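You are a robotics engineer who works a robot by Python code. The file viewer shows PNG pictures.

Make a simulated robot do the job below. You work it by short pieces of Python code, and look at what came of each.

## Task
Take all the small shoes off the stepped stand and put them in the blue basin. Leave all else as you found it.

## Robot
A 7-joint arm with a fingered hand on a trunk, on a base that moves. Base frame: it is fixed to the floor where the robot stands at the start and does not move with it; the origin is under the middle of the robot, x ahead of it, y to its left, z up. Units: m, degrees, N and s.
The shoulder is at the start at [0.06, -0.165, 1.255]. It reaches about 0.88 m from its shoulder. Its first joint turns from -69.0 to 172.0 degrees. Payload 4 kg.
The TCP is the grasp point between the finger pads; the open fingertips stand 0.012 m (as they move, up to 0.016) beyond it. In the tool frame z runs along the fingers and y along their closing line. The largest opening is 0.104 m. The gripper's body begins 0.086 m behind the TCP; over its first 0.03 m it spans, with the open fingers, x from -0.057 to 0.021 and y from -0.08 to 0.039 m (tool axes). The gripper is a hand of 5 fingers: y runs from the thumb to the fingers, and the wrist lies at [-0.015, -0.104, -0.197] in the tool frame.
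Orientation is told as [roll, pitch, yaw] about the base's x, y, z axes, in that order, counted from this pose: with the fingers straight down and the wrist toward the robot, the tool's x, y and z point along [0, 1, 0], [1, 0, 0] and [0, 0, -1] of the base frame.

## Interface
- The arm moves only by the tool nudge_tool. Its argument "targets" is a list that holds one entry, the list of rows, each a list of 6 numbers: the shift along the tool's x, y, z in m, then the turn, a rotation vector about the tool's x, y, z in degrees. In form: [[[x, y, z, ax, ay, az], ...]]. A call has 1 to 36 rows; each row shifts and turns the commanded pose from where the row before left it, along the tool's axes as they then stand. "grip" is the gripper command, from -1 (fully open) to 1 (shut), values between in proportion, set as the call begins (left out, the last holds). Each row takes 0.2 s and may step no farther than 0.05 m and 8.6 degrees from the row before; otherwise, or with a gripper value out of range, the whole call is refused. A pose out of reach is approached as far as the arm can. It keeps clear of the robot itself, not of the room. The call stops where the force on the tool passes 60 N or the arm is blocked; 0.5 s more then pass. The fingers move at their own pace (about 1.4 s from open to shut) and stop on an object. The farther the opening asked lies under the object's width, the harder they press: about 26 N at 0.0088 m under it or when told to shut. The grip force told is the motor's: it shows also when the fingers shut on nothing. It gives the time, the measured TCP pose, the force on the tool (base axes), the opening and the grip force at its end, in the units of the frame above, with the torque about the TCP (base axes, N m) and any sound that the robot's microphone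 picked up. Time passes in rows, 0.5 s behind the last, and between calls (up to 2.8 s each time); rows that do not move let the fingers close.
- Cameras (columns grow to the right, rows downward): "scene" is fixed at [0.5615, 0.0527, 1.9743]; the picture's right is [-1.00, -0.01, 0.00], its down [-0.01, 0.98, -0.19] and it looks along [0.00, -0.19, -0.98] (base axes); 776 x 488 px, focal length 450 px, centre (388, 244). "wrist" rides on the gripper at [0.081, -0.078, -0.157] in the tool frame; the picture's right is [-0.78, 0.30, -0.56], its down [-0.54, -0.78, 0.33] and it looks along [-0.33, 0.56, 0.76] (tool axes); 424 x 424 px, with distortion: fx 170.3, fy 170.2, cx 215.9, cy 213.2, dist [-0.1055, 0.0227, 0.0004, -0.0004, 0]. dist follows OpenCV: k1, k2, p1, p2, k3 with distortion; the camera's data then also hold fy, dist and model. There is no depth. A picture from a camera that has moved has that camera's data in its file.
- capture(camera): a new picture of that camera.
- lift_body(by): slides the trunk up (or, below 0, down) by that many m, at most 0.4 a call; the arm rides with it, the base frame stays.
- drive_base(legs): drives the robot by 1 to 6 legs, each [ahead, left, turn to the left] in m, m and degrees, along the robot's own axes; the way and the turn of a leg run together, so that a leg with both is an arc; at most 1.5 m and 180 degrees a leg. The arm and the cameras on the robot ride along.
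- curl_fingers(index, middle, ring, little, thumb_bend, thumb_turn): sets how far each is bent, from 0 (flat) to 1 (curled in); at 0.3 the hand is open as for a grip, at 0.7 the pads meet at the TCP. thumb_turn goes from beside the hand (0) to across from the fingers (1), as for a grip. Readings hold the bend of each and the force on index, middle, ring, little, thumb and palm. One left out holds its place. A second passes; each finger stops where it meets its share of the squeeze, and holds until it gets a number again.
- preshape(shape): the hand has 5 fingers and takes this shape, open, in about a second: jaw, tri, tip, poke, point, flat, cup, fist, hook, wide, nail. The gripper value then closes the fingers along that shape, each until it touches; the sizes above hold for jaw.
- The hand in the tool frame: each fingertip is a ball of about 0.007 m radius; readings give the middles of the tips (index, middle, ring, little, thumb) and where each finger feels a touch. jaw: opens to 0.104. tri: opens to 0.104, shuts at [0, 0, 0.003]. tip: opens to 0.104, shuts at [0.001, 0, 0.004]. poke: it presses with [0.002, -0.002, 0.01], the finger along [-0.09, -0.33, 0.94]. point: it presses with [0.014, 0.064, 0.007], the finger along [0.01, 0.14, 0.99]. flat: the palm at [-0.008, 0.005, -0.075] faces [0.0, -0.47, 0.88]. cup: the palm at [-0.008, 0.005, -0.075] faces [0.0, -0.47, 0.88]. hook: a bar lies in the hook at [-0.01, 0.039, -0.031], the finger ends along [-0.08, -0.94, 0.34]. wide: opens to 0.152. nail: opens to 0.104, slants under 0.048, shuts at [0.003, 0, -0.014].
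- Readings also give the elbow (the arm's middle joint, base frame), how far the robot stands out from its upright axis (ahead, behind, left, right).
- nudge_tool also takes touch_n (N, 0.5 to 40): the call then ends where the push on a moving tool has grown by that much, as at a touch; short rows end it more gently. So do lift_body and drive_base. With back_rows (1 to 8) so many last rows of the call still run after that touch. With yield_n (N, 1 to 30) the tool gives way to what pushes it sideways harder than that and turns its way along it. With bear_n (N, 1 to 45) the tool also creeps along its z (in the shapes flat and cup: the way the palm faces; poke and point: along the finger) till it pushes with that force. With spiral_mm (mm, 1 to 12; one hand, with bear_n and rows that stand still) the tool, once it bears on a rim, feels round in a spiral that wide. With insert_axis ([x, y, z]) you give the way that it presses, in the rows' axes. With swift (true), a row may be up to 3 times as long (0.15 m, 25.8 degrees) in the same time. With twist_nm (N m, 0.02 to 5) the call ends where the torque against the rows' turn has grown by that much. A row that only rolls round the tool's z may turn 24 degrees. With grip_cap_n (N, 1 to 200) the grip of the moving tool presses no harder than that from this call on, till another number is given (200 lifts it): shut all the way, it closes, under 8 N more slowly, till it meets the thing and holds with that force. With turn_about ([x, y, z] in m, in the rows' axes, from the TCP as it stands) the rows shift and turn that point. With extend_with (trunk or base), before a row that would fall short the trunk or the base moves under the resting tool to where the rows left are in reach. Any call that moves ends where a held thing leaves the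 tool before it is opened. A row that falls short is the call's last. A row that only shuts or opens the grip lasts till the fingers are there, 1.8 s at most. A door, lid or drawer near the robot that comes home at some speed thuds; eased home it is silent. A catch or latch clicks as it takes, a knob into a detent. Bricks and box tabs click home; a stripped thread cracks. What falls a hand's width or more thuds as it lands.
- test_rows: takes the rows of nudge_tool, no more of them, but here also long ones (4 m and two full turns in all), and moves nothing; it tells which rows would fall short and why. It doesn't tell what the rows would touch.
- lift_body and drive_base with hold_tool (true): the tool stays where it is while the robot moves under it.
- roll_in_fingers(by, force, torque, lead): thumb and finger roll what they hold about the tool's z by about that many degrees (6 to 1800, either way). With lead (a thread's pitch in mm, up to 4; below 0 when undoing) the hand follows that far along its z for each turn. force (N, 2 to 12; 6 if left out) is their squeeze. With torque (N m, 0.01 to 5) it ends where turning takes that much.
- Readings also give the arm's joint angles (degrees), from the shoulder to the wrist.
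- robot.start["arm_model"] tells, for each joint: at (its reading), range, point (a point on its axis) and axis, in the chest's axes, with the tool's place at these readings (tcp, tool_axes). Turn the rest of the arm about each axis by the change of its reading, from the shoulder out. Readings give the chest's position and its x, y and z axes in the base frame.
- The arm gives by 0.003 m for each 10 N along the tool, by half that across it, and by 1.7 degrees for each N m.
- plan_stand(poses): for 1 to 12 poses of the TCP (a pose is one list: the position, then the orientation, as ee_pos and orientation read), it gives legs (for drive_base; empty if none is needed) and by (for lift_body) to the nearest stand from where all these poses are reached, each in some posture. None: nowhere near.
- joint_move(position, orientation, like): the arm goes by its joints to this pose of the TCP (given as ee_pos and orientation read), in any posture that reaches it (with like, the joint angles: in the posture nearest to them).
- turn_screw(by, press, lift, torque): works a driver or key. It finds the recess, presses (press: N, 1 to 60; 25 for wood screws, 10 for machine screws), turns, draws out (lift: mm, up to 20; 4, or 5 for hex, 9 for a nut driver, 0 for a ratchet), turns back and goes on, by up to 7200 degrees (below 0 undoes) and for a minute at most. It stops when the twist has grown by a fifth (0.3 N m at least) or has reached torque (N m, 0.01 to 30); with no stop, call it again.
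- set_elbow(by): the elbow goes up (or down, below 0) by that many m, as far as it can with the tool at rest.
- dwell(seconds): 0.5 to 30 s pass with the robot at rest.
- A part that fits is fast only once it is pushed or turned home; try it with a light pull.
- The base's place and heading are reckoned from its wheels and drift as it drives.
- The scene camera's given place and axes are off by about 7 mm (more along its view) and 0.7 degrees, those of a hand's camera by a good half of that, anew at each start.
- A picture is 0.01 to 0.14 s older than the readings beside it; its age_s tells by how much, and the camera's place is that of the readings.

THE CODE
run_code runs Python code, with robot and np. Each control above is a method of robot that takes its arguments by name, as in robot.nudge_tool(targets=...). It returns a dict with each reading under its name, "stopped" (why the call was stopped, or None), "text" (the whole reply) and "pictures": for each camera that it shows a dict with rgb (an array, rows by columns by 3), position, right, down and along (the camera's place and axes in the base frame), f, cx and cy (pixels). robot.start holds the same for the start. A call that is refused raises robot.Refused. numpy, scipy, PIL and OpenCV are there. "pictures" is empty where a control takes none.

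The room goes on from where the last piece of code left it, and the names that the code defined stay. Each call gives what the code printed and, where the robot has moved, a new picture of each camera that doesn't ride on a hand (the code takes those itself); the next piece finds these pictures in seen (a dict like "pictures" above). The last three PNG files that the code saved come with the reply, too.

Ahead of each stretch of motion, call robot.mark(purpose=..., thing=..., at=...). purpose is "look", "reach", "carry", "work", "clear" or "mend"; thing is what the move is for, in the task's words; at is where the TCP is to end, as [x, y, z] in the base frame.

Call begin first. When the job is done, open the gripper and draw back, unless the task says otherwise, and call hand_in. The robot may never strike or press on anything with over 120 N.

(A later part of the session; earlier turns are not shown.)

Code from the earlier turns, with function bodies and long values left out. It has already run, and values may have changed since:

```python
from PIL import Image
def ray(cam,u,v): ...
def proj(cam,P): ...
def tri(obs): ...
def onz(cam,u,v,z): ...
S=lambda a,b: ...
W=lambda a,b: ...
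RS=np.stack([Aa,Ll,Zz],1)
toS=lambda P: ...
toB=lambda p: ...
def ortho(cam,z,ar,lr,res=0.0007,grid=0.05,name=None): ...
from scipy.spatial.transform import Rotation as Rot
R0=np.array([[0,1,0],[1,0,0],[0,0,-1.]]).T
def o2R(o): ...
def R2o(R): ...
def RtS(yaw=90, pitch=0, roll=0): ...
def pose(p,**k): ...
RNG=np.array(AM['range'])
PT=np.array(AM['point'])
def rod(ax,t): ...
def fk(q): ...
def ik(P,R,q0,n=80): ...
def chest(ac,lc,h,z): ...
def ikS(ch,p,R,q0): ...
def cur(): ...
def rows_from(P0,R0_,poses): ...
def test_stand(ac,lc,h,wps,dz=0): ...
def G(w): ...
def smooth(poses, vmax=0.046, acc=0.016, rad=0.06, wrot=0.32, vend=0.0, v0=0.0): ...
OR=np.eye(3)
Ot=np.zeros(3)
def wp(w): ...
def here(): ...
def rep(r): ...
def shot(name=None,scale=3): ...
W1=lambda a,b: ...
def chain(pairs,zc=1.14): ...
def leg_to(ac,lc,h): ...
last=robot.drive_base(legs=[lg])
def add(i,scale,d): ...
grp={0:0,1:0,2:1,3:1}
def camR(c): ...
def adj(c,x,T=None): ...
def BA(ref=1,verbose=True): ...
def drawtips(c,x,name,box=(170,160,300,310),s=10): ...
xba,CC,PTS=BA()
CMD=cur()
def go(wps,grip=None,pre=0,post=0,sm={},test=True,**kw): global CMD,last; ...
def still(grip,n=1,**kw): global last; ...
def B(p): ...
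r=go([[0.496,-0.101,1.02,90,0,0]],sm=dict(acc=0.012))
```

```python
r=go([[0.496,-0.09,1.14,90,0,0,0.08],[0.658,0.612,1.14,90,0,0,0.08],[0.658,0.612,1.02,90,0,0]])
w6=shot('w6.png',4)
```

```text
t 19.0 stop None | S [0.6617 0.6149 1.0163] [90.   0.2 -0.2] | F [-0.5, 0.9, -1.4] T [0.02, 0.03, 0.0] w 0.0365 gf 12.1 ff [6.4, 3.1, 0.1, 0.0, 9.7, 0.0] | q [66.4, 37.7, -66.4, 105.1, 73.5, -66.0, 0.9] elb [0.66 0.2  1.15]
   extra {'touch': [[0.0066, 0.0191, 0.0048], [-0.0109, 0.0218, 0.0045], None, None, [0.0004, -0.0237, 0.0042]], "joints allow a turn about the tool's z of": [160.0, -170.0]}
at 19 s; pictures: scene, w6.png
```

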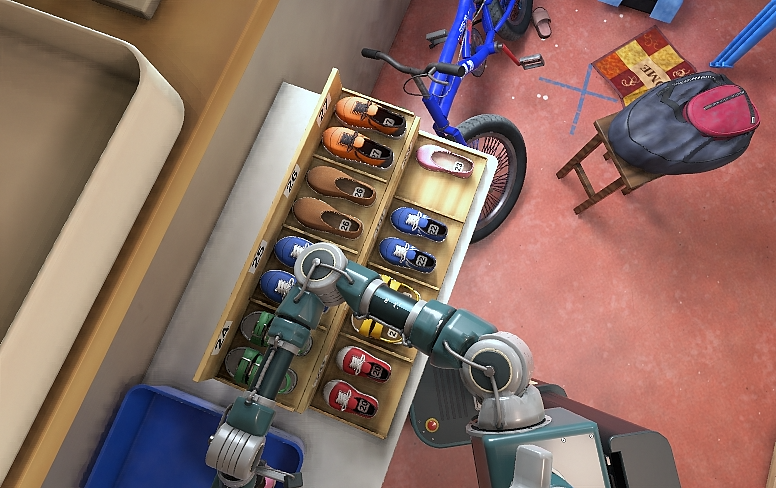

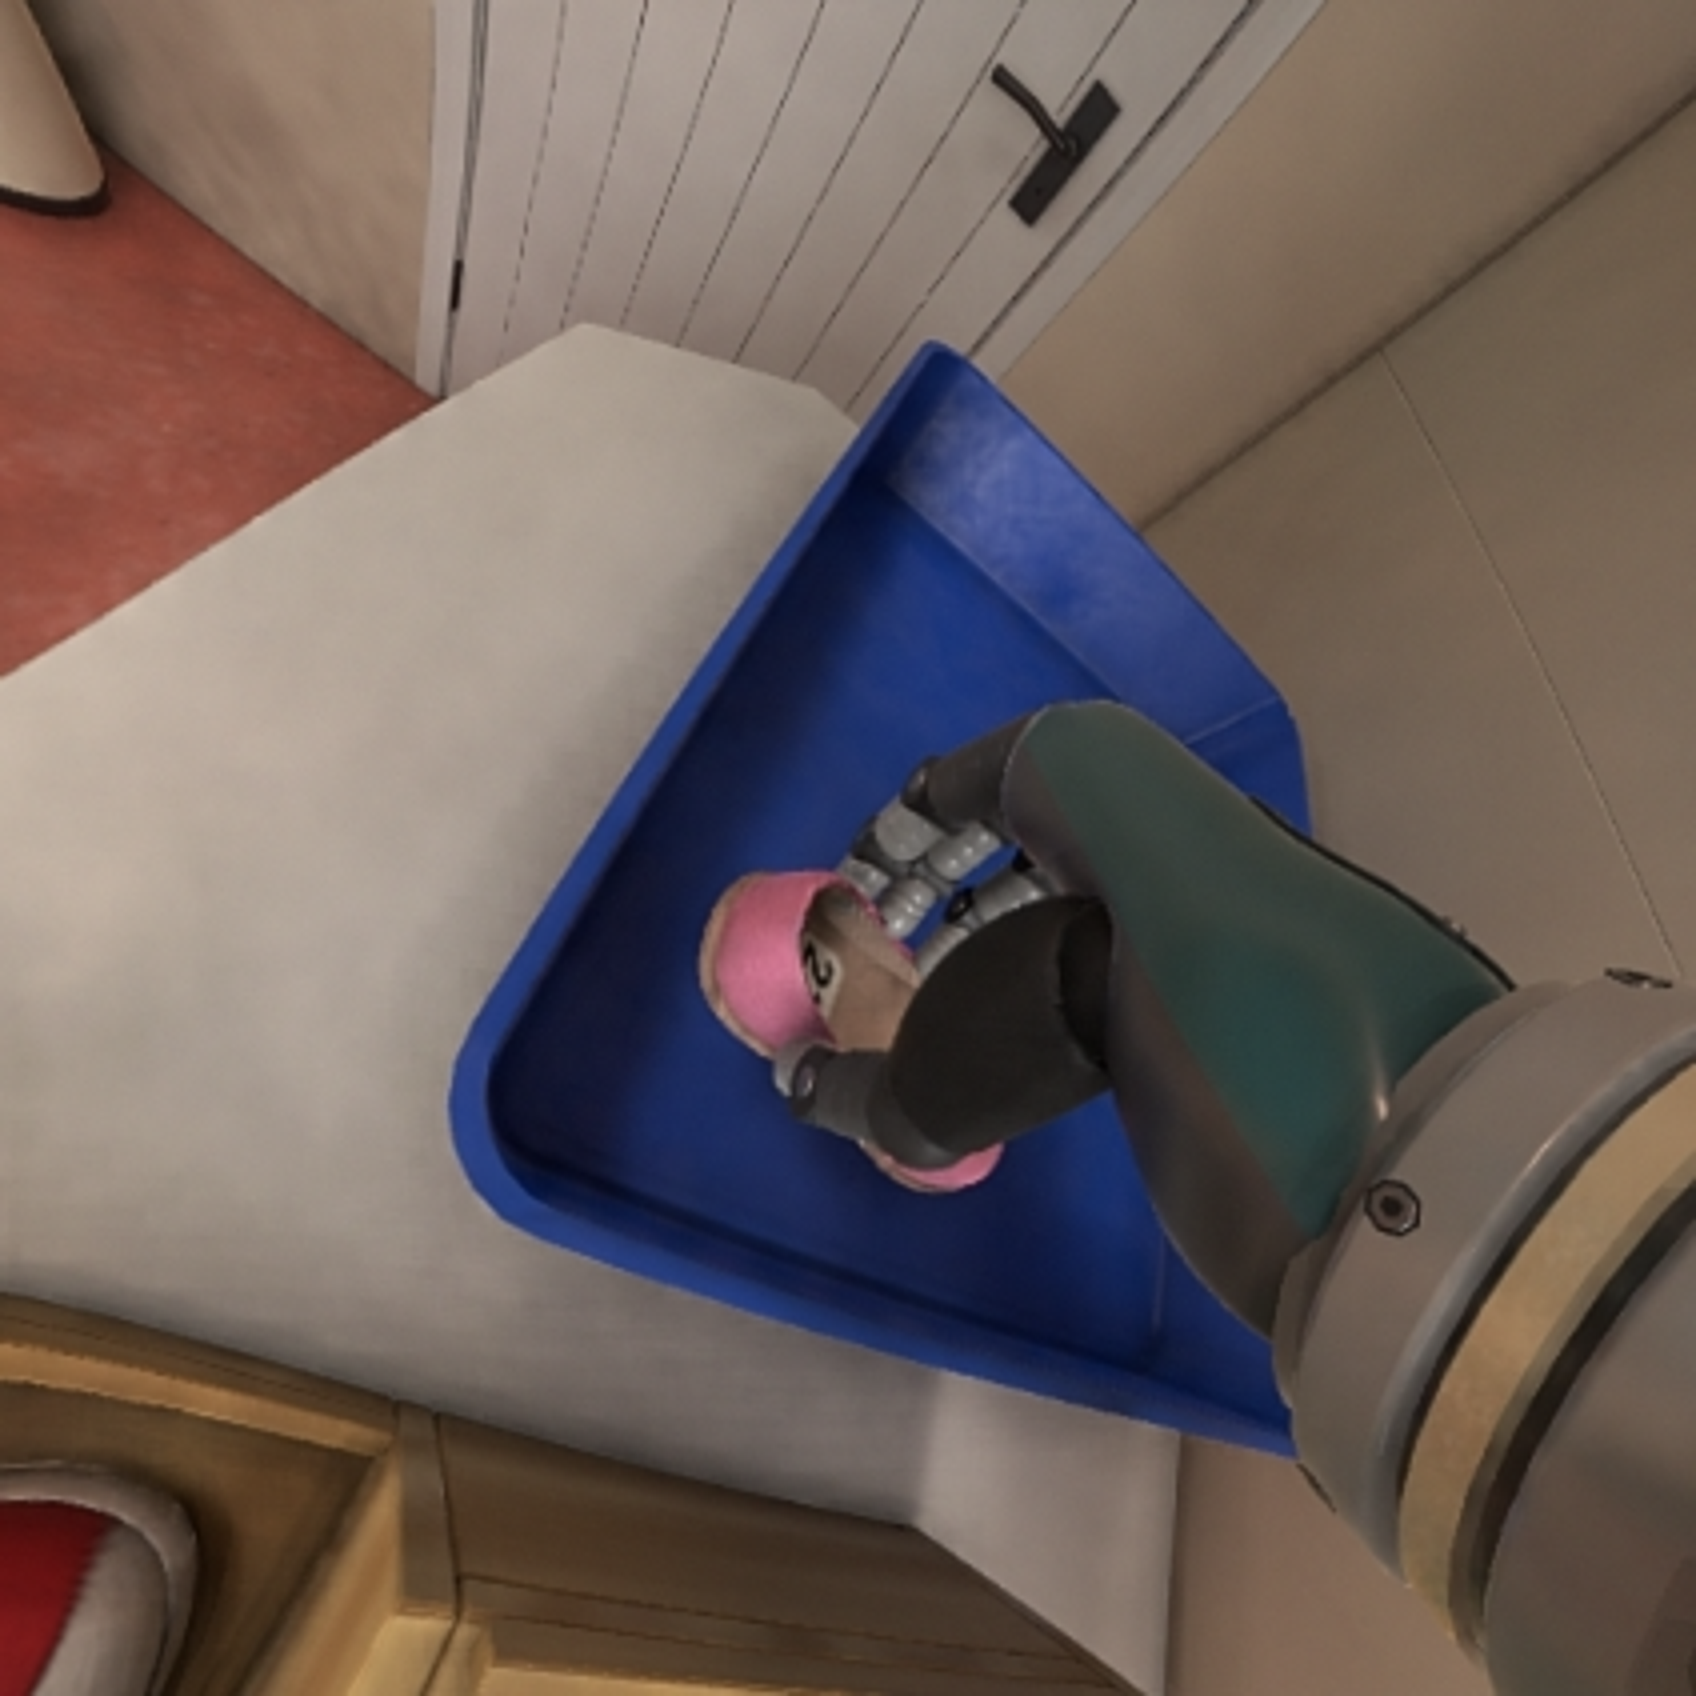

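```python
print(last['chest position'],last['chest axes'],last['trunk travel left (down, up)'])
def chestnow(dz=0): return np.array(last['chest position'])+[0,0,dz],np.array(last['chest axes']).T
def sim(q,wps,dz=0,show=True):
    c,Rc=chestnow(dz);p,R,_,_=fk(q)
    ps=smooth([(c+Rc@p,Rc@R)]+[wp(w) for w in wps]);out=[]
    for P,R in ps:
        q,e,pts=ik(Rc.T@(P-c),Rc.T@R,q);out.append((q,e,toS(c+Rc@pts[3]),toS(c+Rc@pts[5])))
    if show: print(q.round(1),round(e,4),'elb',out[-1][2].round(3),'minz',min(o[2][2] for o in out).round(3))
    return q,out
qa=np.array([74.4, 128.2, -56.6, 135.5, 137.6, -70.8, -46.4])
sim(qa,[[0.50,-0.095,1.13,90,0,0,0.08],[0.50,-0.10,1.045,90,0,0]]);print('  real [90.7, 143.0, -91.9, 95.1, 124.5, -100.1, -106.0]')
qb=np.array([90.7, 143.0, -91.9, 95.1, 124.5, -100.1, -106.0])
sim(qb,[[0.502,-0.101,0.941,90,0,0]]);print('  real [98.4, 141.8, -108.3, 91.8, 117.1, -90.7, -112.8]')
qc=np.array([89.3, 143.6, -95.8, 95.5, 124.5, -96.1, -109.0])
sim(qc,[[0.496,-0.09,1.14,90,0,0,0.08],[0.658,0.612,1.14,90,0,0,0.08],[0.658,0.612,1.02,90,0,0]]);print('  real',last['joint angles'])
qn=np.array(last['joint angles'])
def selfmotion(q,w,dz=0):
    c,Rc=chestnow(dz);P,R=wp(w);P=Rc.T@(P-c);R=Rc.T@R
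    q,e,pts=ik(P,R,q)
    if e>2e-3: print('no ik',e);return
    res=[]
    for sg in(-1,1):
        qq=q.copy();prev=None
        for i in range(40):
            p,_,pts,axs=fk(qq);J=np.r_[np.cross(axs,p-pts).T,axs.T];n=np.linalg.svd(J)[2][-1]
            if prev is None: n=n*sg*np.sign(n[0])
            elif n@prev<0: n=-n
            prev=n;q2=qq+8*n
            if (q2<RNG[:,0]).any() or (q2>RNG[:,1]).any(): break
            qq,e,pts=ik(P,R,q2)
            if i%3==0 and i<16: res.append((sg*(i+1),qq.round(0),toS(c+Rc@pts[3]).round(2)))
    for r_ in sorted(res,key=lambda t:t[0]): print('  ',*r_)
print('place');selfmotion(qn,[0.658,0.61,0.94,90,0,0])
print('pick');selfmotion(qb,[0.51,-0.18,0.94,90,0,0])
```

```text
[0.3189, 0.2601, 1.2549] [[0.9883, 0.1527, -0.0029], [-0.1527, 0.9883, 0.0022], [0.0032, -0.0017, 1.0]] [-0.75, 0.16]
[  91.3  142.7  -92.    93.4  124.2 -101.  -107. ] 0.0003 elb [ 0.221 -0.076  1.249] minz 1.249
  real [90.7, 143.0, -91.9, 95.1, 124.5, -100.1, -106.0]
[  98.8  141.2 -108.2   89.5  117.5  -91.9 -114.1] 0.0002 elb [ 0.232 -0.076  1.211] minz 1.211
  real [98.4, 141.8, -108.3, 91.8, 117.1, -90.7, -112.8]
[ 60.8  36.7 -58.6 106.5  70.9 -70.8  -0.6] 0.0 elb [0.651 0.201 1.126] minz 1.126
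  real [66.4, 37.7, -66.4, 105.1, 73.5, -66.0, 0.9]
place
   -16 [  24.  -12.   -1.  104.   20. -106.  -48.] [0.44 0.38 0.96]
   -13 [  25.   -0.  -11.  104.   32. -100.  -36.] [0.48 0.33 0.96]
   -10 [ 29.  12. -22. 104.  43. -92. -25.] [0.52 0.28 0.97]
   -7 [ 35.  23. -34. 104.  52. -82. -17.] [0.57 0.23 1.  ]
   -4 [ 44.  32. -49. 104.  60. -72.  -9.] [0.61 0.2  1.05]
   -1 [ 55.  38. -64. 104.  66. -61.  -4.] [0.64 0.19 1.1 ]
   1 [ 63.  40. -75. 104.  70. -55.  -0.] [0.65 0.19 1.13]
   4 [ 76.  41. -91. 104.  74. -45.   4.] [0.67 0.19 1.19]
   7 [  88.   39. -108.  104.   79.  -35.    7.] [0.68 0.2  1.24]
   10 [ 100.   35. -124.  104.   85.  -24.   10.] [0.68 0.23 1.29]
   13 [ 110.   27. -139.  104.   92.  -12.   12.] [0.67 0.26 1.34]
pick
   -7 [  67.  123. -118.   67.  153.  -82. -143.] [ 0.34 -0.09  1.31]
   -4 [  82.  128. -115.   67.  138.  -88. -135.] [ 0.31 -0.09  1.28]
   -1 [  96.  132. -111.   67.  123.  -96. -128.] [ 0.29 -0.09  1.23]
   1 [ 105.  134. -107.   67.  113. -102. -125.] [ 0.28 -0.09  1.19]
   4 [ 119.  136. -101.   67.   98. -113. -122.] [ 0.29 -0.07  1.14]
at 19 s; pictures: none, as the robot has not moved
```

```python
def swivel(q,dzel,dz=0):
    P,R,pts,_=fk(q);z0=pts[3][2];q=q.copy()
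    for i in range(200):
        p,_,pts,axs=fk(q)
        if (pts[3][2]-z0-dzel)*np.sign(dzel)>=0: break
        J=np.r_[np.cross(axs,p-pts).T,axs.T];n=np.linalg.svd(J)[2][-1]
        if (fk(q+n)[2][3][2]-pts[3][2])*dzel<0:n=-n
        q,e,_=ik(P,R,q+2*n)
    return q
def clear(out,dz=0):
    # least height of elbow / forearm / wrist axis over the stand's tall parts
    m=9
    c,Rc=chestnow(dz);sh=toS(c+Rc@PT[1])
    for q,e,el,wr in out:
        for A_,B_ in((sh,el),(el,wr)):
            for t in np.linspace(0,1,8):
                x=A_+(B_-A_)*t
                for lo,hi in(([0.64,-0.22,0],[0.815,0.455,1.075]),([0.815,-0.23,0],[0.83,0.466,1.096])):
                    m=min(m,np.linalg.norm(x-np.clip(x,lo,hi)))
    return round(m,3)
def cyc(q,p,d,dz=0,zc=1.14):
    f=lambda w,z,r=0.08:[w[0],w[1],z,*w[3:6],r]
    c,Rc=chestnow(dz);P,R,_,_=fk(q);s=list(toS(c+Rc@P))+list(Rot.from_matrix(RS.T@Rc@R@R0.T).as_euler('zyx',degrees=True))
    q,o1=sim(q,[f(s,zc),f(p,zc),p],dz,False);qp=q
    q,o2=sim(q,[f(p,zc),f(d,zc),d],dz,False)
    Q=np.array([o[0] for o in o1+o2])
    print(p[:2],d[:2],'err',round(max(o[1] for o in o1+o2),3),'clear',clear(o1+o2,dz),'lim',np.minimum(Q-RNG[:,0],RNG[:,1]-Q).min(0).round(0),'elbmax',round(max(o[2][2] for o in o1+o2),2),'pick',qp.round(0),'elb',o1[-1][2].round(2),'place',q.round(0),o2[-1][2].round(2))
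    return q
plan=[([0.515,-0.181,0.938,90,0,0],[0.665,0.675,0.935,90,0,0]),([0.71,-0.10,1.035,90,0,0],[0.905,0.665,0.94,0,0,0]),([0.71,-0.18,1.035,90,0,0],[0.825,0.665,0.94,0,0,0]),
([0.71,0.072,1.03,90,0,0],[0.68,0.745,0.935,90,0,0]),([0.71,-0.007,1.03,90,0,0],[0.68,0.815,0.935,90,0,0]),([0.52,0.072,0.945,90,0,0],[0.67,0.61,0.97,90,0,0]),([0.52,-0.007,0.945,90,0,0],[0.67,0.68,0.97,90,0,0])]
for up,dz in[(0.1,0),(0.16,0)]:
    print(up,dz);q=swivel(qn,up);q,o=sim(q,[[0.658,0.61,0.94,90,0,0]]);print(clear(o))
    for p,d in plan: q=cyc(q,p,d,dz)
```

```text
0.1 0
[  82.2   40.7 -100.   103.5   77.   -39.8    5.6] 0.0003 elb [0.673 0.194 1.214] minz 1.214
0.073
[0.515, -0.181] [0.665, 0.675] err 0.0 clear 0.059 lim [62.  9. 39.  9. 30.  0. 47.] elbmax 1.3 pick [ 104.  133. -108.   66.  115. -101. -125.] elb [ 0.29 -0.09  1.2 ] place [ 67.  29. -78.  92.  70. -53.  -1.] [0.66 0.25 1.14]
[0.71, -0.1] [0.905, 0.665] err 0.0 clear 0.069 lim [85. 31. 60. 25. 27. 13. 61.] elbmax 1.3 pick [  72.  107.  -87.   60.  137.  -94. -111.] elb [ 0.43 -0.08  1.28] place [ 71.   8. -69.  45.  31. -73.  68.] [0.64 0.38 1.15]
[0.71, -0.18] [0.825, 0.665] err 0.0 clear 0.034 lim [86. 32. 68. 21. 25.  1. 42.] elbmax 1.33 pick [  57.   94.  -79.   23.  139. -109. -130.] elb [ 0.5  -0.05  1.26] place [ 63.  12. -63.  68.  21. -88.  75.] [0.63 0.34 1.11]
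[0.71, 0.072] [0.68, 0.745] err 0.0 clear 0.022 lim [93. 32. 74. 26. 22. 10. 80.] elbmax 1.35 pick [ 53. 112. -73.  95. 142. -68. -92.] elb [ 0.42 -0.08  1.33] place [ 59.  14. -61.  75.  62. -63. -11.] [0.62 0.33 1.09]
[0.71, -0.007] [0.68, 0.815] err 0.0 clear 0.025 lim [94. 23. 72. 27. 17. 24. 67.] elbmax 1.36 pick [  49.  113.  -75.   82.  147.  -76. -105.] elb [ 0.42 -0.08  1.33] place [ 62.   0. -58.  57.  60. -62. -17.] [0.6  0.41 1.1 ]
[0.52, 0.072] [0.67, 0.61] err 0.019 clear 0.048 lim [ 0.  0. 54.  4. 39.  0. 92.] elbmax 1.36 pick [ -46.   25.   69.  122.   95. -108.  -80.] elb [0.23 0.   1.04] place [-66. 147.  43. 106. 102. -16.   0.] [0.66 0.23 1.36]
[0.52, -0.007] [0.67, 0.68] err 0.074 clear 0.121 lim [ 0.  0. 47.  7. 37.  0. 80.] elbmax 1.4 pick [ -56.   30.   74.  108.  101. -105.  -92.] elb [ 0.23 -0.03  1.09] place [-66. 147.  48. 106.  99. -17.   6.] [0.66 0.23 1.36]
0.16 0
[  96.7   36.6 -119.3  103.5   82.9  -27.3    9.6] 0.0 elb [0.678 0.217 1.278] minz 1.278
0.08
[0.515, -0.181] [0.665, 0.675] err 0.0 clear 0.059 lim [39.  9. 28.  9. 30.  0. 47.] elbmax 1.36 pick [ 104.  133. -108.   66.  115. -101. -125.] elb [ 0.29 -0.09  1.2 ] place [ 67.  29. -78.  92.  70. -53.  -1.] [0.66 0.25 1.14]
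[0.71, -0.1] [0.905, 0.665] err 0.0 clear 0.069 lim [85. 31. 60. 25. 27. 13. 61.] elbmax 1.3 pick [  72.  107.  -87.   60.  137.  -94. -111.] elb [ 0.43 -0.08  1.28] place [ 71.   8. -69.  45.  31. -73.  68.] [0.64 0.38 1.15]
[0.71, -0.18] [0.825, 0.665] err 0.0 clear 0.034 lim [86. 32. 68. 21. 25.  1. 42.] elbmax 1.33 pick [  57.   94.  -79.   23.  139. -109. -130.] elb [ 0.5  -0.05  1.26] place [ 63.  12. -63.  68.  21. -88.  75.] [0.63 0.34 1.11]
[0.71, 0.072] [0.68, 0.745] err 0.0 clear 0.022 lim [93. 32. 74. 26. 22. 10. 80.] elbmax 1.35 pick [ 53. 112. -73.  95. 142. -68. -92.] elb [ 0.42 -0.08  1.33] place [ 59.  14. -61.  75.  62. -63. -11.] [0.62 0.33 1.09]
[0.71, -0.007] [0.68, 0.815] err 0.0 clear 0.025 lim [94. 23. 72. 27. 17. 24. 67.] elbmax 1.36 pick [  49.  113.  -75.   82.  147.  -76. -105.] elb [ 0.42 -0.08  1.33] place [ 62.   0. -58.  57.  60. -62. -17.] [0.6  0.41 1.1 ]
[0.52, 0.072] [0.67, 0.61] err 0.019 clear 0.048 lim [ 0.  0. 54.  4. 39.  0. 92.] elbmax 1.36 pick [ -46.   25.   69.  122.   95. -108.  -80.] elb [0.23 0.   1.04] place [-66. 147.  43. 106. 102. -16.   0.] [0.66 0.23 1.36]
[0.52, -0.007] [0.67, 0.68] err 0.074 clear 0.121 lim [ 0.  0. 47.  7. 37.  0. 80.] elbmax 1.4 pick [ -56.   30.   74.  108.  101. -105.  -92.] elb [ 0.23 -0.03  1.09] place [-66. 147.  48. 106.  99. -17.   6.] [0.66 0.23 1.36]
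at 19 s; pictures: none, as the robot has not moved
```

```python
def lifted(q,dz):
    P,R,_,_=fk(q)
    for k in range(1,9): q,e,_=ik(P-[0,0,dz*k/8],R,q)
    return q
for up,dz in[(0.05,0.1),(0.05,0.16)]:
    print(up,dz);q=swivel(lifted(qn,dz),up);q,o=sim(q,[[0.658,0.61,0.94,90,0,0]],dz);print(clear(o,dz))
    for p,d in plan: q=cyc(q,p,d,dz)
plan2=[([0.525,-0.181,0.938,-90,0,0],[0.665,0.72,0.935,0,0,0]),([0.72,-0.10,1.035,-90,0,0],[0.905,0.64,0.94,0,0,0]),([0.72,-0.18,1.035,-90,0,0],[0.825,0.64,0.94,0,0,0]),
([0.72,0.072,1.03,-90,0,0],[0.745,0.72,0.935,0,0,0]),([0.53,0.072,0.945,-90,0,0],[0.67,0.64,0.97,0,0,0]),([0.53,-0.007,0.945,-90,0,0],[0.75,0.64,0.97,0,0,0])]
for up,dz in[(0.12,0.0),(0.08,0.08)]:
    print('flip',up,dz);q=swivel(lifted(qn,dz),up);q,o=sim(q,[[0.658,0.61,0.94,90,0,0],[0.658,0.61,1.14,90,0,0],[0.64,0.4,1.14,0,0,0]],dz);print(clear(o,dz))
    for p,d in plan2: q=cyc(q,p,d,dz)
```

```text
0.05 0.1
[ 62.8  37.7 -90.   94.7  67.2 -38.4  -1.1] 0.0003 elb [0.651 0.198 1.226] minz 1.226
0.075
[0.515, -0.181] [0.665, 0.675] err 0.0 clear 0.08 lim [62.  8. 14.  7. 31. 17. 34.] elbmax 1.41 pick [ 108.  126. -133.   55.  126.  -87. -138.] elb [ 0.33 -0.09  1.29] place [ 59.  26. -83.  83.  67. -43.  -6.] [0.64 0.26 1.2 ]
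[0.71, -0.1] [0.905, 0.665] err 0.0 clear 0.092 lim [95. 23. 43. 23. 13. 28. 48.] elbmax 1.41 pick [  67.  101. -104.   55.  151.  -82. -124.] elb [ 0.47 -0.07  1.37] place [ 66.   0. -70.  26.  27. -58.  68.] [0.6  0.41 1.22]
[0.71, -0.18] [0.825, 0.665] err 0.245 clear 0.114 lim [ 0.  0. 45.  5.  0.  8. 31.] elbmax 1.6 pick [  31.   81.  -83.    7.  164. -105. -141.] elb [ 0.54 -0.03  1.29] place [-66. 147.  18.  98. 164.  16.   5.] [0.66 0.22 1.45]
[0.71, 0.072] [0.68, 0.745] err 0.004 clear 0.062 lim [ 3.  0. 74. 26.  0. 32. 64.] elbmax 1.54 pick [  34.  106.  -73.   91.  152.  -54. -108.] elb [ 0.47 -0.06  1.42] place [ 48.   8. -55.  65.  55. -57. -22.] [0.58 0.34 1.14]
[0.71, -0.007] [0.68, 0.815] err 0.258 clear 0.07 lim [ 0.  0. 68. 25.  6. 32. 53.] elbmax 1.52 pick [  35.  105.  -79.   77.  158.  -64. -119.] elb [ 0.47 -0.06  1.42] place [-66. 147.  46. 109.  73. -14.  31.] [0.66 0.22 1.46]
[0.52, 0.072] [0.67, 0.61] err 0.083 clear 0.125 lim [ 0.  0. 70.  3. 49.  3. 79.] elbmax 1.51 pick [ -43.   19.   58.  113.   83. -101.  -93.] elb [0.22 0.03 1.12] place [-66. 147.  32. 110.  63.  -3.  36.] [0.66 0.22 1.46]
[0.52, -0.007] [0.67, 0.68] err 0.132 clear 0.125 lim [ 0.  0. 63.  5. 54.  0. 69.] elbmax 1.51 pick [ -45.   25.   64.   99.   86. -103. -103.] elb [0.24 0.   1.14] place [-66. 147.  37. 109.  74.  -6.  27.] [0.66 0.22 1.46]
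0.05 0.16
[ 59.   34.4 -93.4  86.8  67.  -31.5  -4.5] 0.0 elb [0.642 0.212 1.263] minz 1.263
0.08
[0.515, -0.181] [0.665, 0.675] err 0.0 clear 0.093 lim [48. 11.  0.  9. 29. 24. 28.] elbmax 1.47 pick [ 122.  124. -147.   43.  124.  -86. -144.] elb [ 0.35 -0.08  1.3 ] place [ 61.  23. -94.  74.  72. -32.  -8.] [0.64 0.28 1.26]
[0.71, -0.1] [0.905, 0.665] err 0.016 clear 0.11 lim [92. 15. 22.  5.  0. 33. 38.] elbmax 1.44 pick [  73.   93. -125.   48.  164.  -78. -134.] elb [ 0.5  -0.06  1.41] place [ 65.  -5. -91.  12.  44. -45.  71.] [0.56 0.46 1.27]
[0.71, -0.18] [0.825, 0.665] err 0.034 clear 0.143 lim [74. 23.  0. 22.  0. 19. 33.] elbmax 1.42 pick [  93.   94. -147.   37.  164.  -83. -139.] elb [ 0.5  -0.06  1.4 ] place [ 65.   7. -97.  46.  37. -61.  92.] [0.62 0.38 1.27]
[0.71, 0.072] [0.68, 0.745] err 0.0 clear 0.133 lim [83. 31. 27. 26. 25. 36. 68.] elbmax 1.42 pick [  86.  100. -120.   86.  139.  -55. -104.] elb [ 0.46 -0.07  1.41] place [  65.   10. -100.   55.   89.  -29.  -19.] [0.62 0.36 1.27]
[0.71, -0.007] [0.68, 0.815] err 0.0 clear 0.145 lim [81. 15. 22. 25. 19. 41. 57.] elbmax 1.42 pick [  89.  101. -125.   72.  145.  -65. -115.] elb [ 0.46 -0.07  1.41] place [ 63.  -8. -91.  27.  98. -35. -38.] [0.56 0.45 1.26]
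[0.52, 0.072] [0.67, 0.61] err 0.0 clear 0.105 lim [63.  8.  3.  4. 46. 47. 69.] elbmax 1.42 pick [ 107.  133. -144.  105.  110.  -54. -103.] elb [ 0.28 -0.08  1.34] place [  72.   34. -107.   89.   74.  -26.   -0.] [0.66 0.22 1.32]
[0.52, -0.007] [0.67, 0.68] err 0.0 clear 0.119 lim [62.  6.  8.  7. 42. 39. 57.] elbmax 1.42 pick [ 108.  134. -139.   92.  115.  -64. -115.] elb [ 0.28 -0.08  1.33] place [  70.   24. -103.   78.   78.  -29.   -3.] [0.66 0.29 1.3 ]
flip 0.12 0.0
[ 124.1   59.4 -106.3  141.6   75.7  -96.9  107.3] 0.0002 elb [0.617 0.075 1.356] minz 1.252
0.105
[0.525, -0.181] [0.665, 0.72] err 0.185 clear 0.143 lim [ 0.  0. 35.  0. 63.  0. 29.] elbmax 1.52 pick [  81.  141. -112.  116.   44.  -70.  111.] elb [ 0.23 -0.08  1.29] place [-66. 147.  53. 116.  59. -58. 121.] [0.66 0.23 1.36]
[0.72, -0.1] [0.905, 0.64] err 0.139 clear 0.113 lim [ 0.  0. 60. 10. 83.  0. 52.] elbmax 1.42 pick [ -66.   66.   72.  104.   46. -107.  103.] elb [ 0.4  -0.09  1.2 ] place [-66. 147.  42.  91.  65. -44. 102.] [0.66 0.23 1.36]
[0.72, -0.18] [0.825, 0.64] err 0.122 clear 0.123 lim [ 0.  0. 59. 23. 84.  0. 62.] elbmax 1.43 pick [ -62.   63.   73.   92.   40. -100.   89.] elb [ 0.39 -0.09  1.19] place [-66. 147.  45. 100.  61. -50. 110.] [0.66 0.23 1.36]
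[0.72, 0.072] [0.745, 0.72] err 0.18 clear 0.138 lim [ 0.  0. 72. 21. 70.  0. 30.] elbmax 1.46 pick [  21.  102.  -34.  118.   71. -103.  142.] elb [ 0.5  -0.05  1.32] place [-66. 147.  50. 108.  60. -53. 116.] [0.66 0.23 1.36]
[0.53, 0.072] [0.67, 0.64] err 0.11 clear 0.119 lim [ 0.  0. 62.  0. 55.  0.  6.] elbmax 1.52 pick [ 43. 109. -85. 144.  55. -92. 166.] elb [ 0.45 -0.07  1.32] place [-66. 147.  54. 118.  61. -66. 121.] [0.66 0.23 1.36]
[0.53, -0.007] [0.75, 0.64] err 0.104 clear 0.142 lim [ 0.  0. 40.  0. 67.  0. 25.] elbmax 1.49 pick [  66.  126. -107.  142.   45.  -86.  147.] elb [ 0.33 -0.09  1.33] place [-66. 147.  51. 109.  62. -60. 114.] [0.66 0.23 1.36]
flip 0.08 0.08
[  93.4   61.1  -92.8  144.    56.2 -102.   108.7] 0.0005 elb [0.638 0.081 1.345] minz 1.258
0.106
[0.525, -0.181] [0.665, 0.72] err 0.225 clear 0.143 lim [ 0.  0. 20.  0. 76.  0. 14.] elbmax 1.57 pick [  77.  130. -127.  109.   38.  -59.  128.] elb [ 0.29 -0.09  1.37] place [-66. 147.  46. 113.  60. -48. 119.] [0.66 0.23 1.44]
[0.72, -0.1] [0.905, 0.64] err 0.181 clear 0.153 lim [ 0.  0. 79.  9. 91.  0. 50.] elbmax 1.49 pick [ -54.   63.   53.  101.   39. -100.  105.] elb [ 0.4  -0.08  1.24] place [-66. 147.  35.  94.  59. -37. 111.] [0.66 0.22 1.44]
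[0.72, -0.18] [0.825, 0.64] err 0.164 clear 0.157 lim [ 0.  0. 77. 21. 84. 25. 48.] elbmax 1.51 pick [ 20. 113. -70.  90.  74. -56. 119.] elb [ 0.47 -0.05  1.45] place [-66. 147.  37. 102.  55. -43. 117.] [0.66 0.22 1.44]
[0.72, 0.072] [0.745, 0.72] err 0.22 clear 0.152 lim [ 0.  0. 83. 19. 78. 13. 24.] elbmax 1.51 pick [ -4.  99. -23. 115.  66. -93. 148.] elb [ 0.52 -0.04  1.38] place [-66. 147.  44. 106.  61. -43. 114.] [0.66 0.23 1.44]
[0.53, 0.072] [0.67, 0.64] err 0.147 clear 0.142 lim [ 0.  0. 16.  0. 68.  0.  0.] elbmax 1.56 pick [  77.  101. -131.  139.   40.  -92.  172.] elb [ 0.46 -0.07  1.33] place [-66. 147.  44. 119.  54. -56. 127.] [0.66 0.23 1.44]
[0.53, -0.007] [0.75, 0.64] err 0.142 clear 0.142 lim [ 0.  0. 45.  0. 80.  0.  3.] elbmax 1.53 pick [  39.  109. -102.  133.   38.  -73.  169.] elb [ 0.45 -0.07  1.41] place [-66. 147.  42. 110.  55. -51. 121.] [0.66 0.23 1.44]
at 19 s; pictures: none, as the robot has not moved
```

```python
for i in (5,6): grp[i]=1
def wc(c): return adj(c,xba[6:12])
a1=ortho(wc(w6),1.0,(0.54,1.02),(0.47,1.1),res=0.0008)
a2=ortho(wc(w6),0.913,(0.54,1.02),(0.47,1.1),res=0.0008)
Image.fromarray(np.hstack([a1,a2])).save('o1.png')
last=robot.lift_body(by=0.14,hold_tool=True);rep(last)
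print(last['chest position'])
qn=np.array(last['joint angles'])
q,o=sim(qn,[[0.658,0.61,0.935,90,0,0]]);print(clear(o))
w7=shot('w7.png',2);grp[7]=1
```

```text
t 21.6 stop None | S [0.6611 0.6151 1.0166] [90.1  0.2 -0.3] | F [-0.4, -0.7, -1.2] T [0.02, 0.0, -0.01] w 0.0325 gf 11.9 ff [8.7, 0.0, 0.0, 0.0, 8.7, 0.1] | q [54.6, 36.1, -72.4, 97.3, 64.5, -52.3, -4.8] elb [0.63 0.19 1.23]
   extra {'touch': [[0.0061, 0.0214, 0.0045], None, None, None, [0.0009, -0.0202, 0.0037]]}
[0.3196, 0.259, 1.3911]
[ 48.1  34.3 -74.9  89.6  62.2 -43.2 -10.2] 0.0 elb [0.618 0.197 1.2  ] minz 1.2
0.067
at 22 s; pictures: scene, o1.png, w7.png
```

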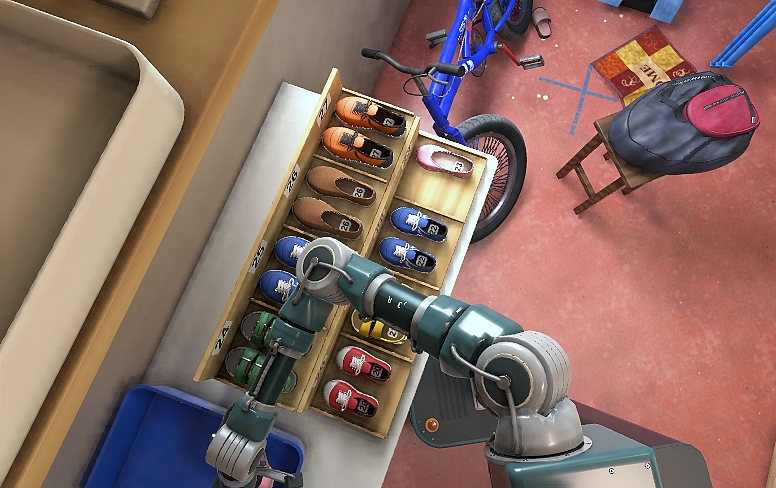

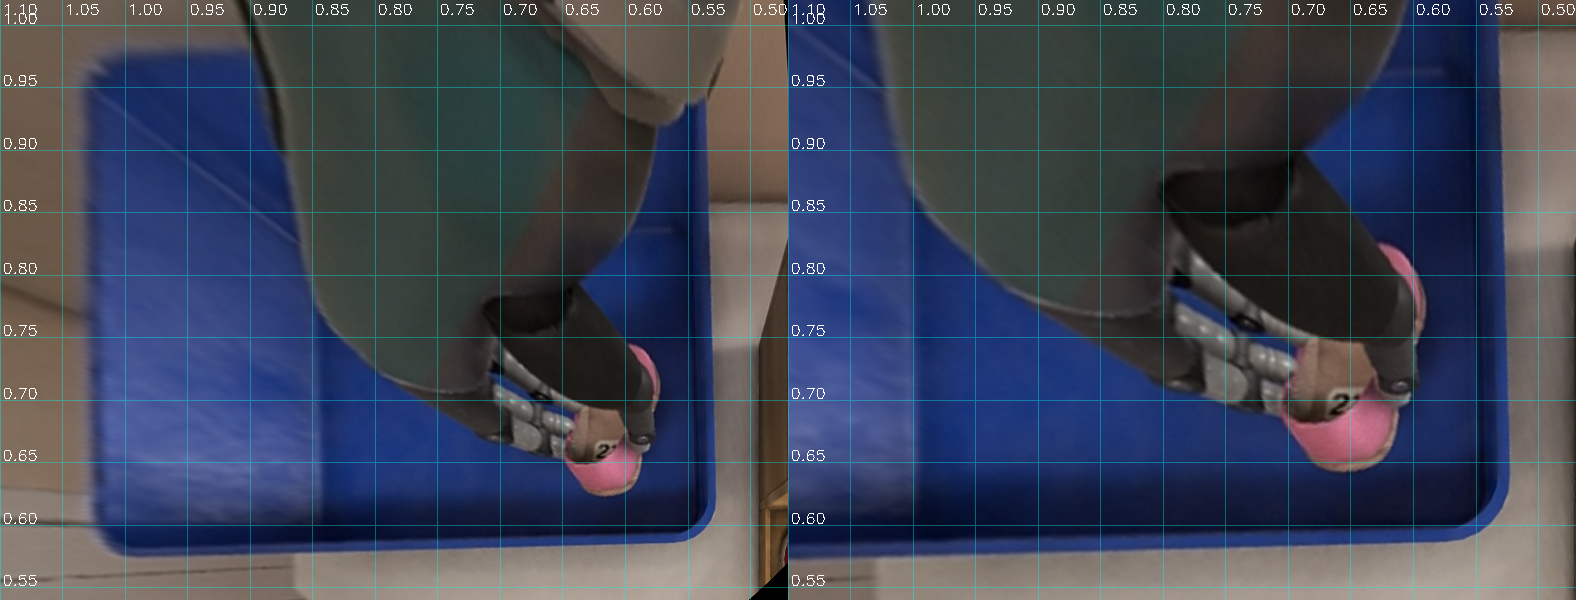

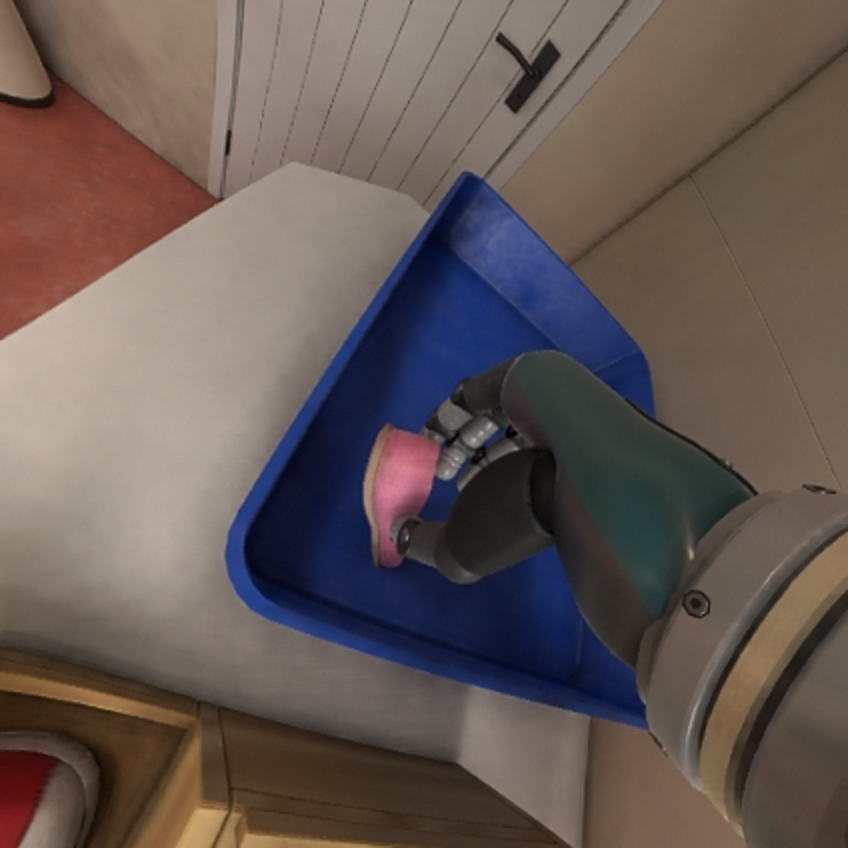

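```python
c=wc(w7)
for z in (0.905,0.915,0.925,0.935,0.95): print(z,toS(onz(c,388/2-.5,566/2-.5,z)))
for z in (1.03,1.04,1.05): print('heel',z,toS(onz(c,385/2-.5,430/2-.5,z)))
print(last['fingertips'])
Image.fromarray(w7['rgb']).crop((150,170,290,310)).resize((1260,1260),Image.BICUBIC).save('c.png')
```

```text
0.905 [0.71  0.589 0.905]
0.915 [0.7053 0.5871 0.915 ]
0.925 [0.7006 0.5852 0.925 ]
0.935 [0.6959 0.5832 0.935 ]
0.95 [0.6888 0.5803 0.95  ]
heel 1.03 [0.6232 0.6224 1.03  ]
heel 1.04 [0.6204 0.6164 1.04  ]
heel 1.05 [0.6177 0.6105 1.05  ]
[[0.0063, 0.0258, 0.0037], [-0.0108, 0.0183, 0.0016], [-0.0273, 0.016, -0.0008], [-0.0427, 0.0187, -0.012], [-0.0002, -0.0255, 0.0034]]
at 22 s; pictures: c.png
```

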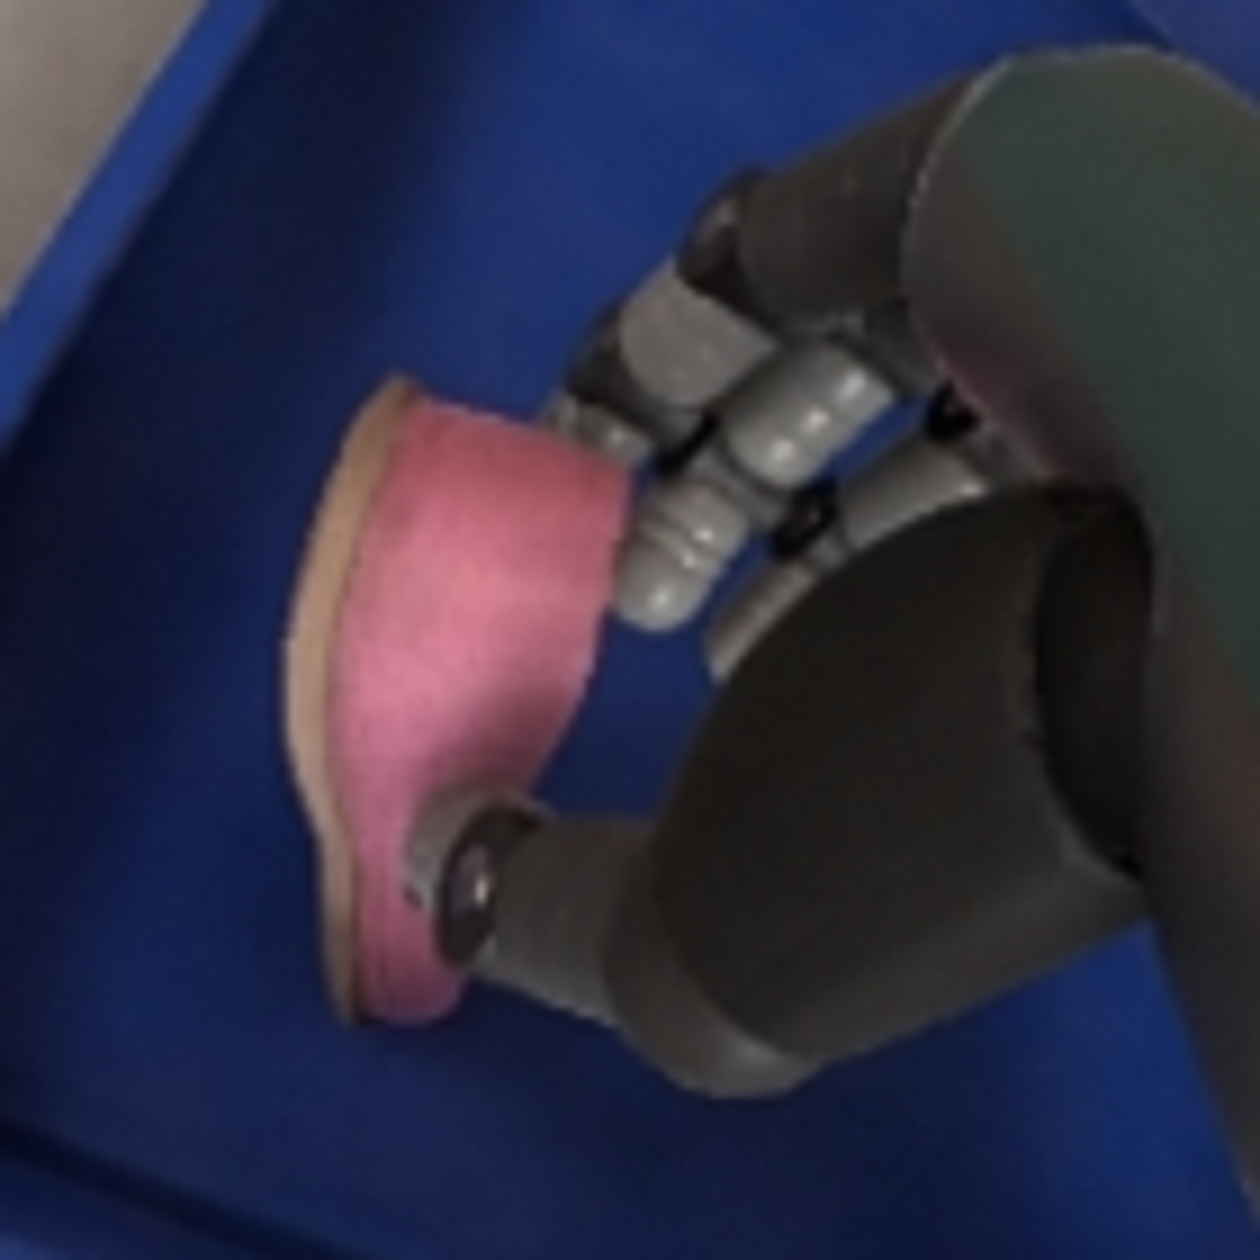

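```python
CMD=cur()
robot.mark(purpose='mend',thing='left pink shoe (size 23), laid on its sole in the blue basin',at=B([0.655,0.612,0.937]))
r=go([[0.70,0.624,1.024,90,0,0]],sm=dict(acc=0.012))
r=go([[0.698,0.624,1.012,90,0,0,0.01],[0.68,0.622,0.995,90,0,0],[0.663,0.618,0.967,90,0,0],[0.655,0.612,0.937,90,0,0]],touch_n=3,sm=dict(vmax=0.008,acc=0.008))
w8=shot('w8.png',3);grp[8]=1
```

```text
t 22.6 stop None | S [0.6997 0.6228 1.0269] [90.  -0.   0.6] | F [-0.3, -0.9, 4.0] T [-0.06, 0.06, 0.03] w 0.0331 gf 12.2 ff [9.3, 0.0, 0.1, 0.1, 10.6, 0.0] | q [56.8, 34.4, -70.7, 89.9, 70.7, -52.3, -12.6] elb [0.64 0.21 1.24]
   extra {'touch': [[0.0062, 0.0209, 0.0039], None, None, None, [0.0019, -0.0206, 0.0042]], "joints allow a turn about the tool's z of": [120.0, -140.0]}
t 23.6 stop stopped in row 2: the force on the tool changed by as much as was asked; the commanded pose now lies on the row's line, as far along as the tool got | S [0.6993 0.6238 1.025 ] [90.  -0.1  0.6] | F [-1.0, -0.1, -1.3] T [-0.02, -0.01, 0.01] w 0.0317 gf 11.7 ff [9.2, 0.1, 0.1, 0.0, 8.9, 0.0] | q [56.7, 34.4, -70.6, 90.0, 70.3, -52.3, -12.4] elb [0.64 0.21 1.24]
   extra {'touch': [[0.0067, 0.0208, 0.0051], None, None, None, [-0.0011, -0.0199, 0.0037]], "joints allow a turn about the tool's z of": [120.0, -150.0], 'stopped in row 2': "the force on the tool changed by as much as was asked; the commanded pose now lies on the row's line, as far along as the tool got"}
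at 24 s; pictures: scene, w8.png
```

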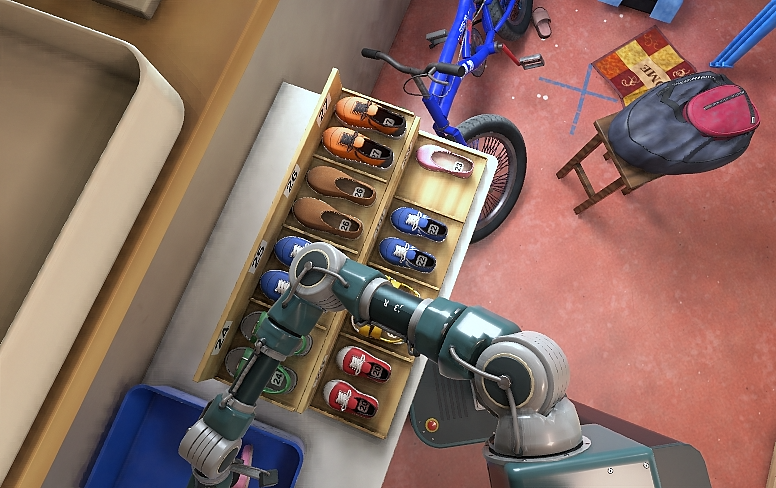

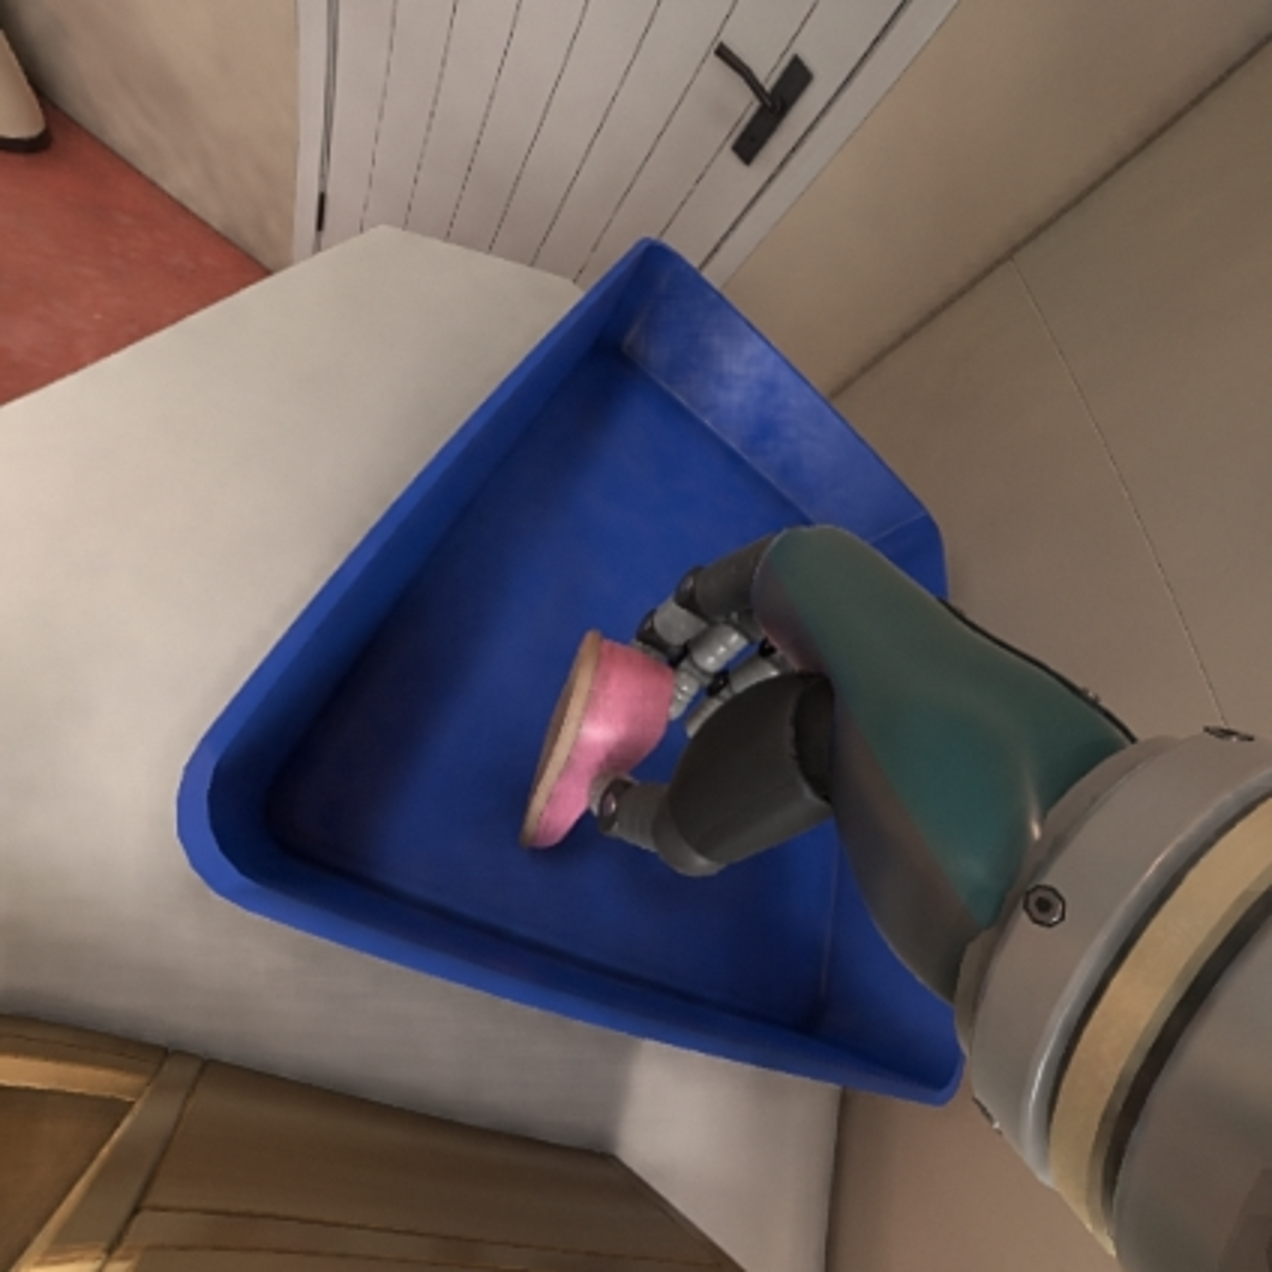

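```python
r=go([[0.70,0.624,1.042,90,0,0,0.01],[0.745,0.622,1.042,90,0,0]],sm=dict(acc=0.008))
w9=shot('w9.png',3);grp[9]=1
print(last['fingertips'])
```

```text
t 25.6 stop None | S [0.7449 0.6207 1.0421] [90.2 -0.1  0.2] | F [-0.1, -0.2, 0.1] T [-0.02, 0.03, 0.01] w 0.0316 gf 11.9 ff [9.1, 0.0, 0.0, 0.0, 8.9, 0.0] | q [59.4, 33.5, -68.3, 82.6, 76.6, -54.8, -20.6] elb [0.64 0.22 1.25]
   extra {'touch': [[0.0066, 0.0213, 0.0051], None, None, None, [0.0018, -0.0196, 0.0034]], "joints allow a turn about the tool's z of": [190.0, -80.0]}
[[0.0072, 0.0265, 0.003], [-0.0108, 0.0183, 0.0016], [-0.0273, 0.016, -0.0008], [-0.0427, 0.0187, -0.012], [0.001, -0.0254, 0.0033]]
at 26 s; pictures: scene, w9.png
```

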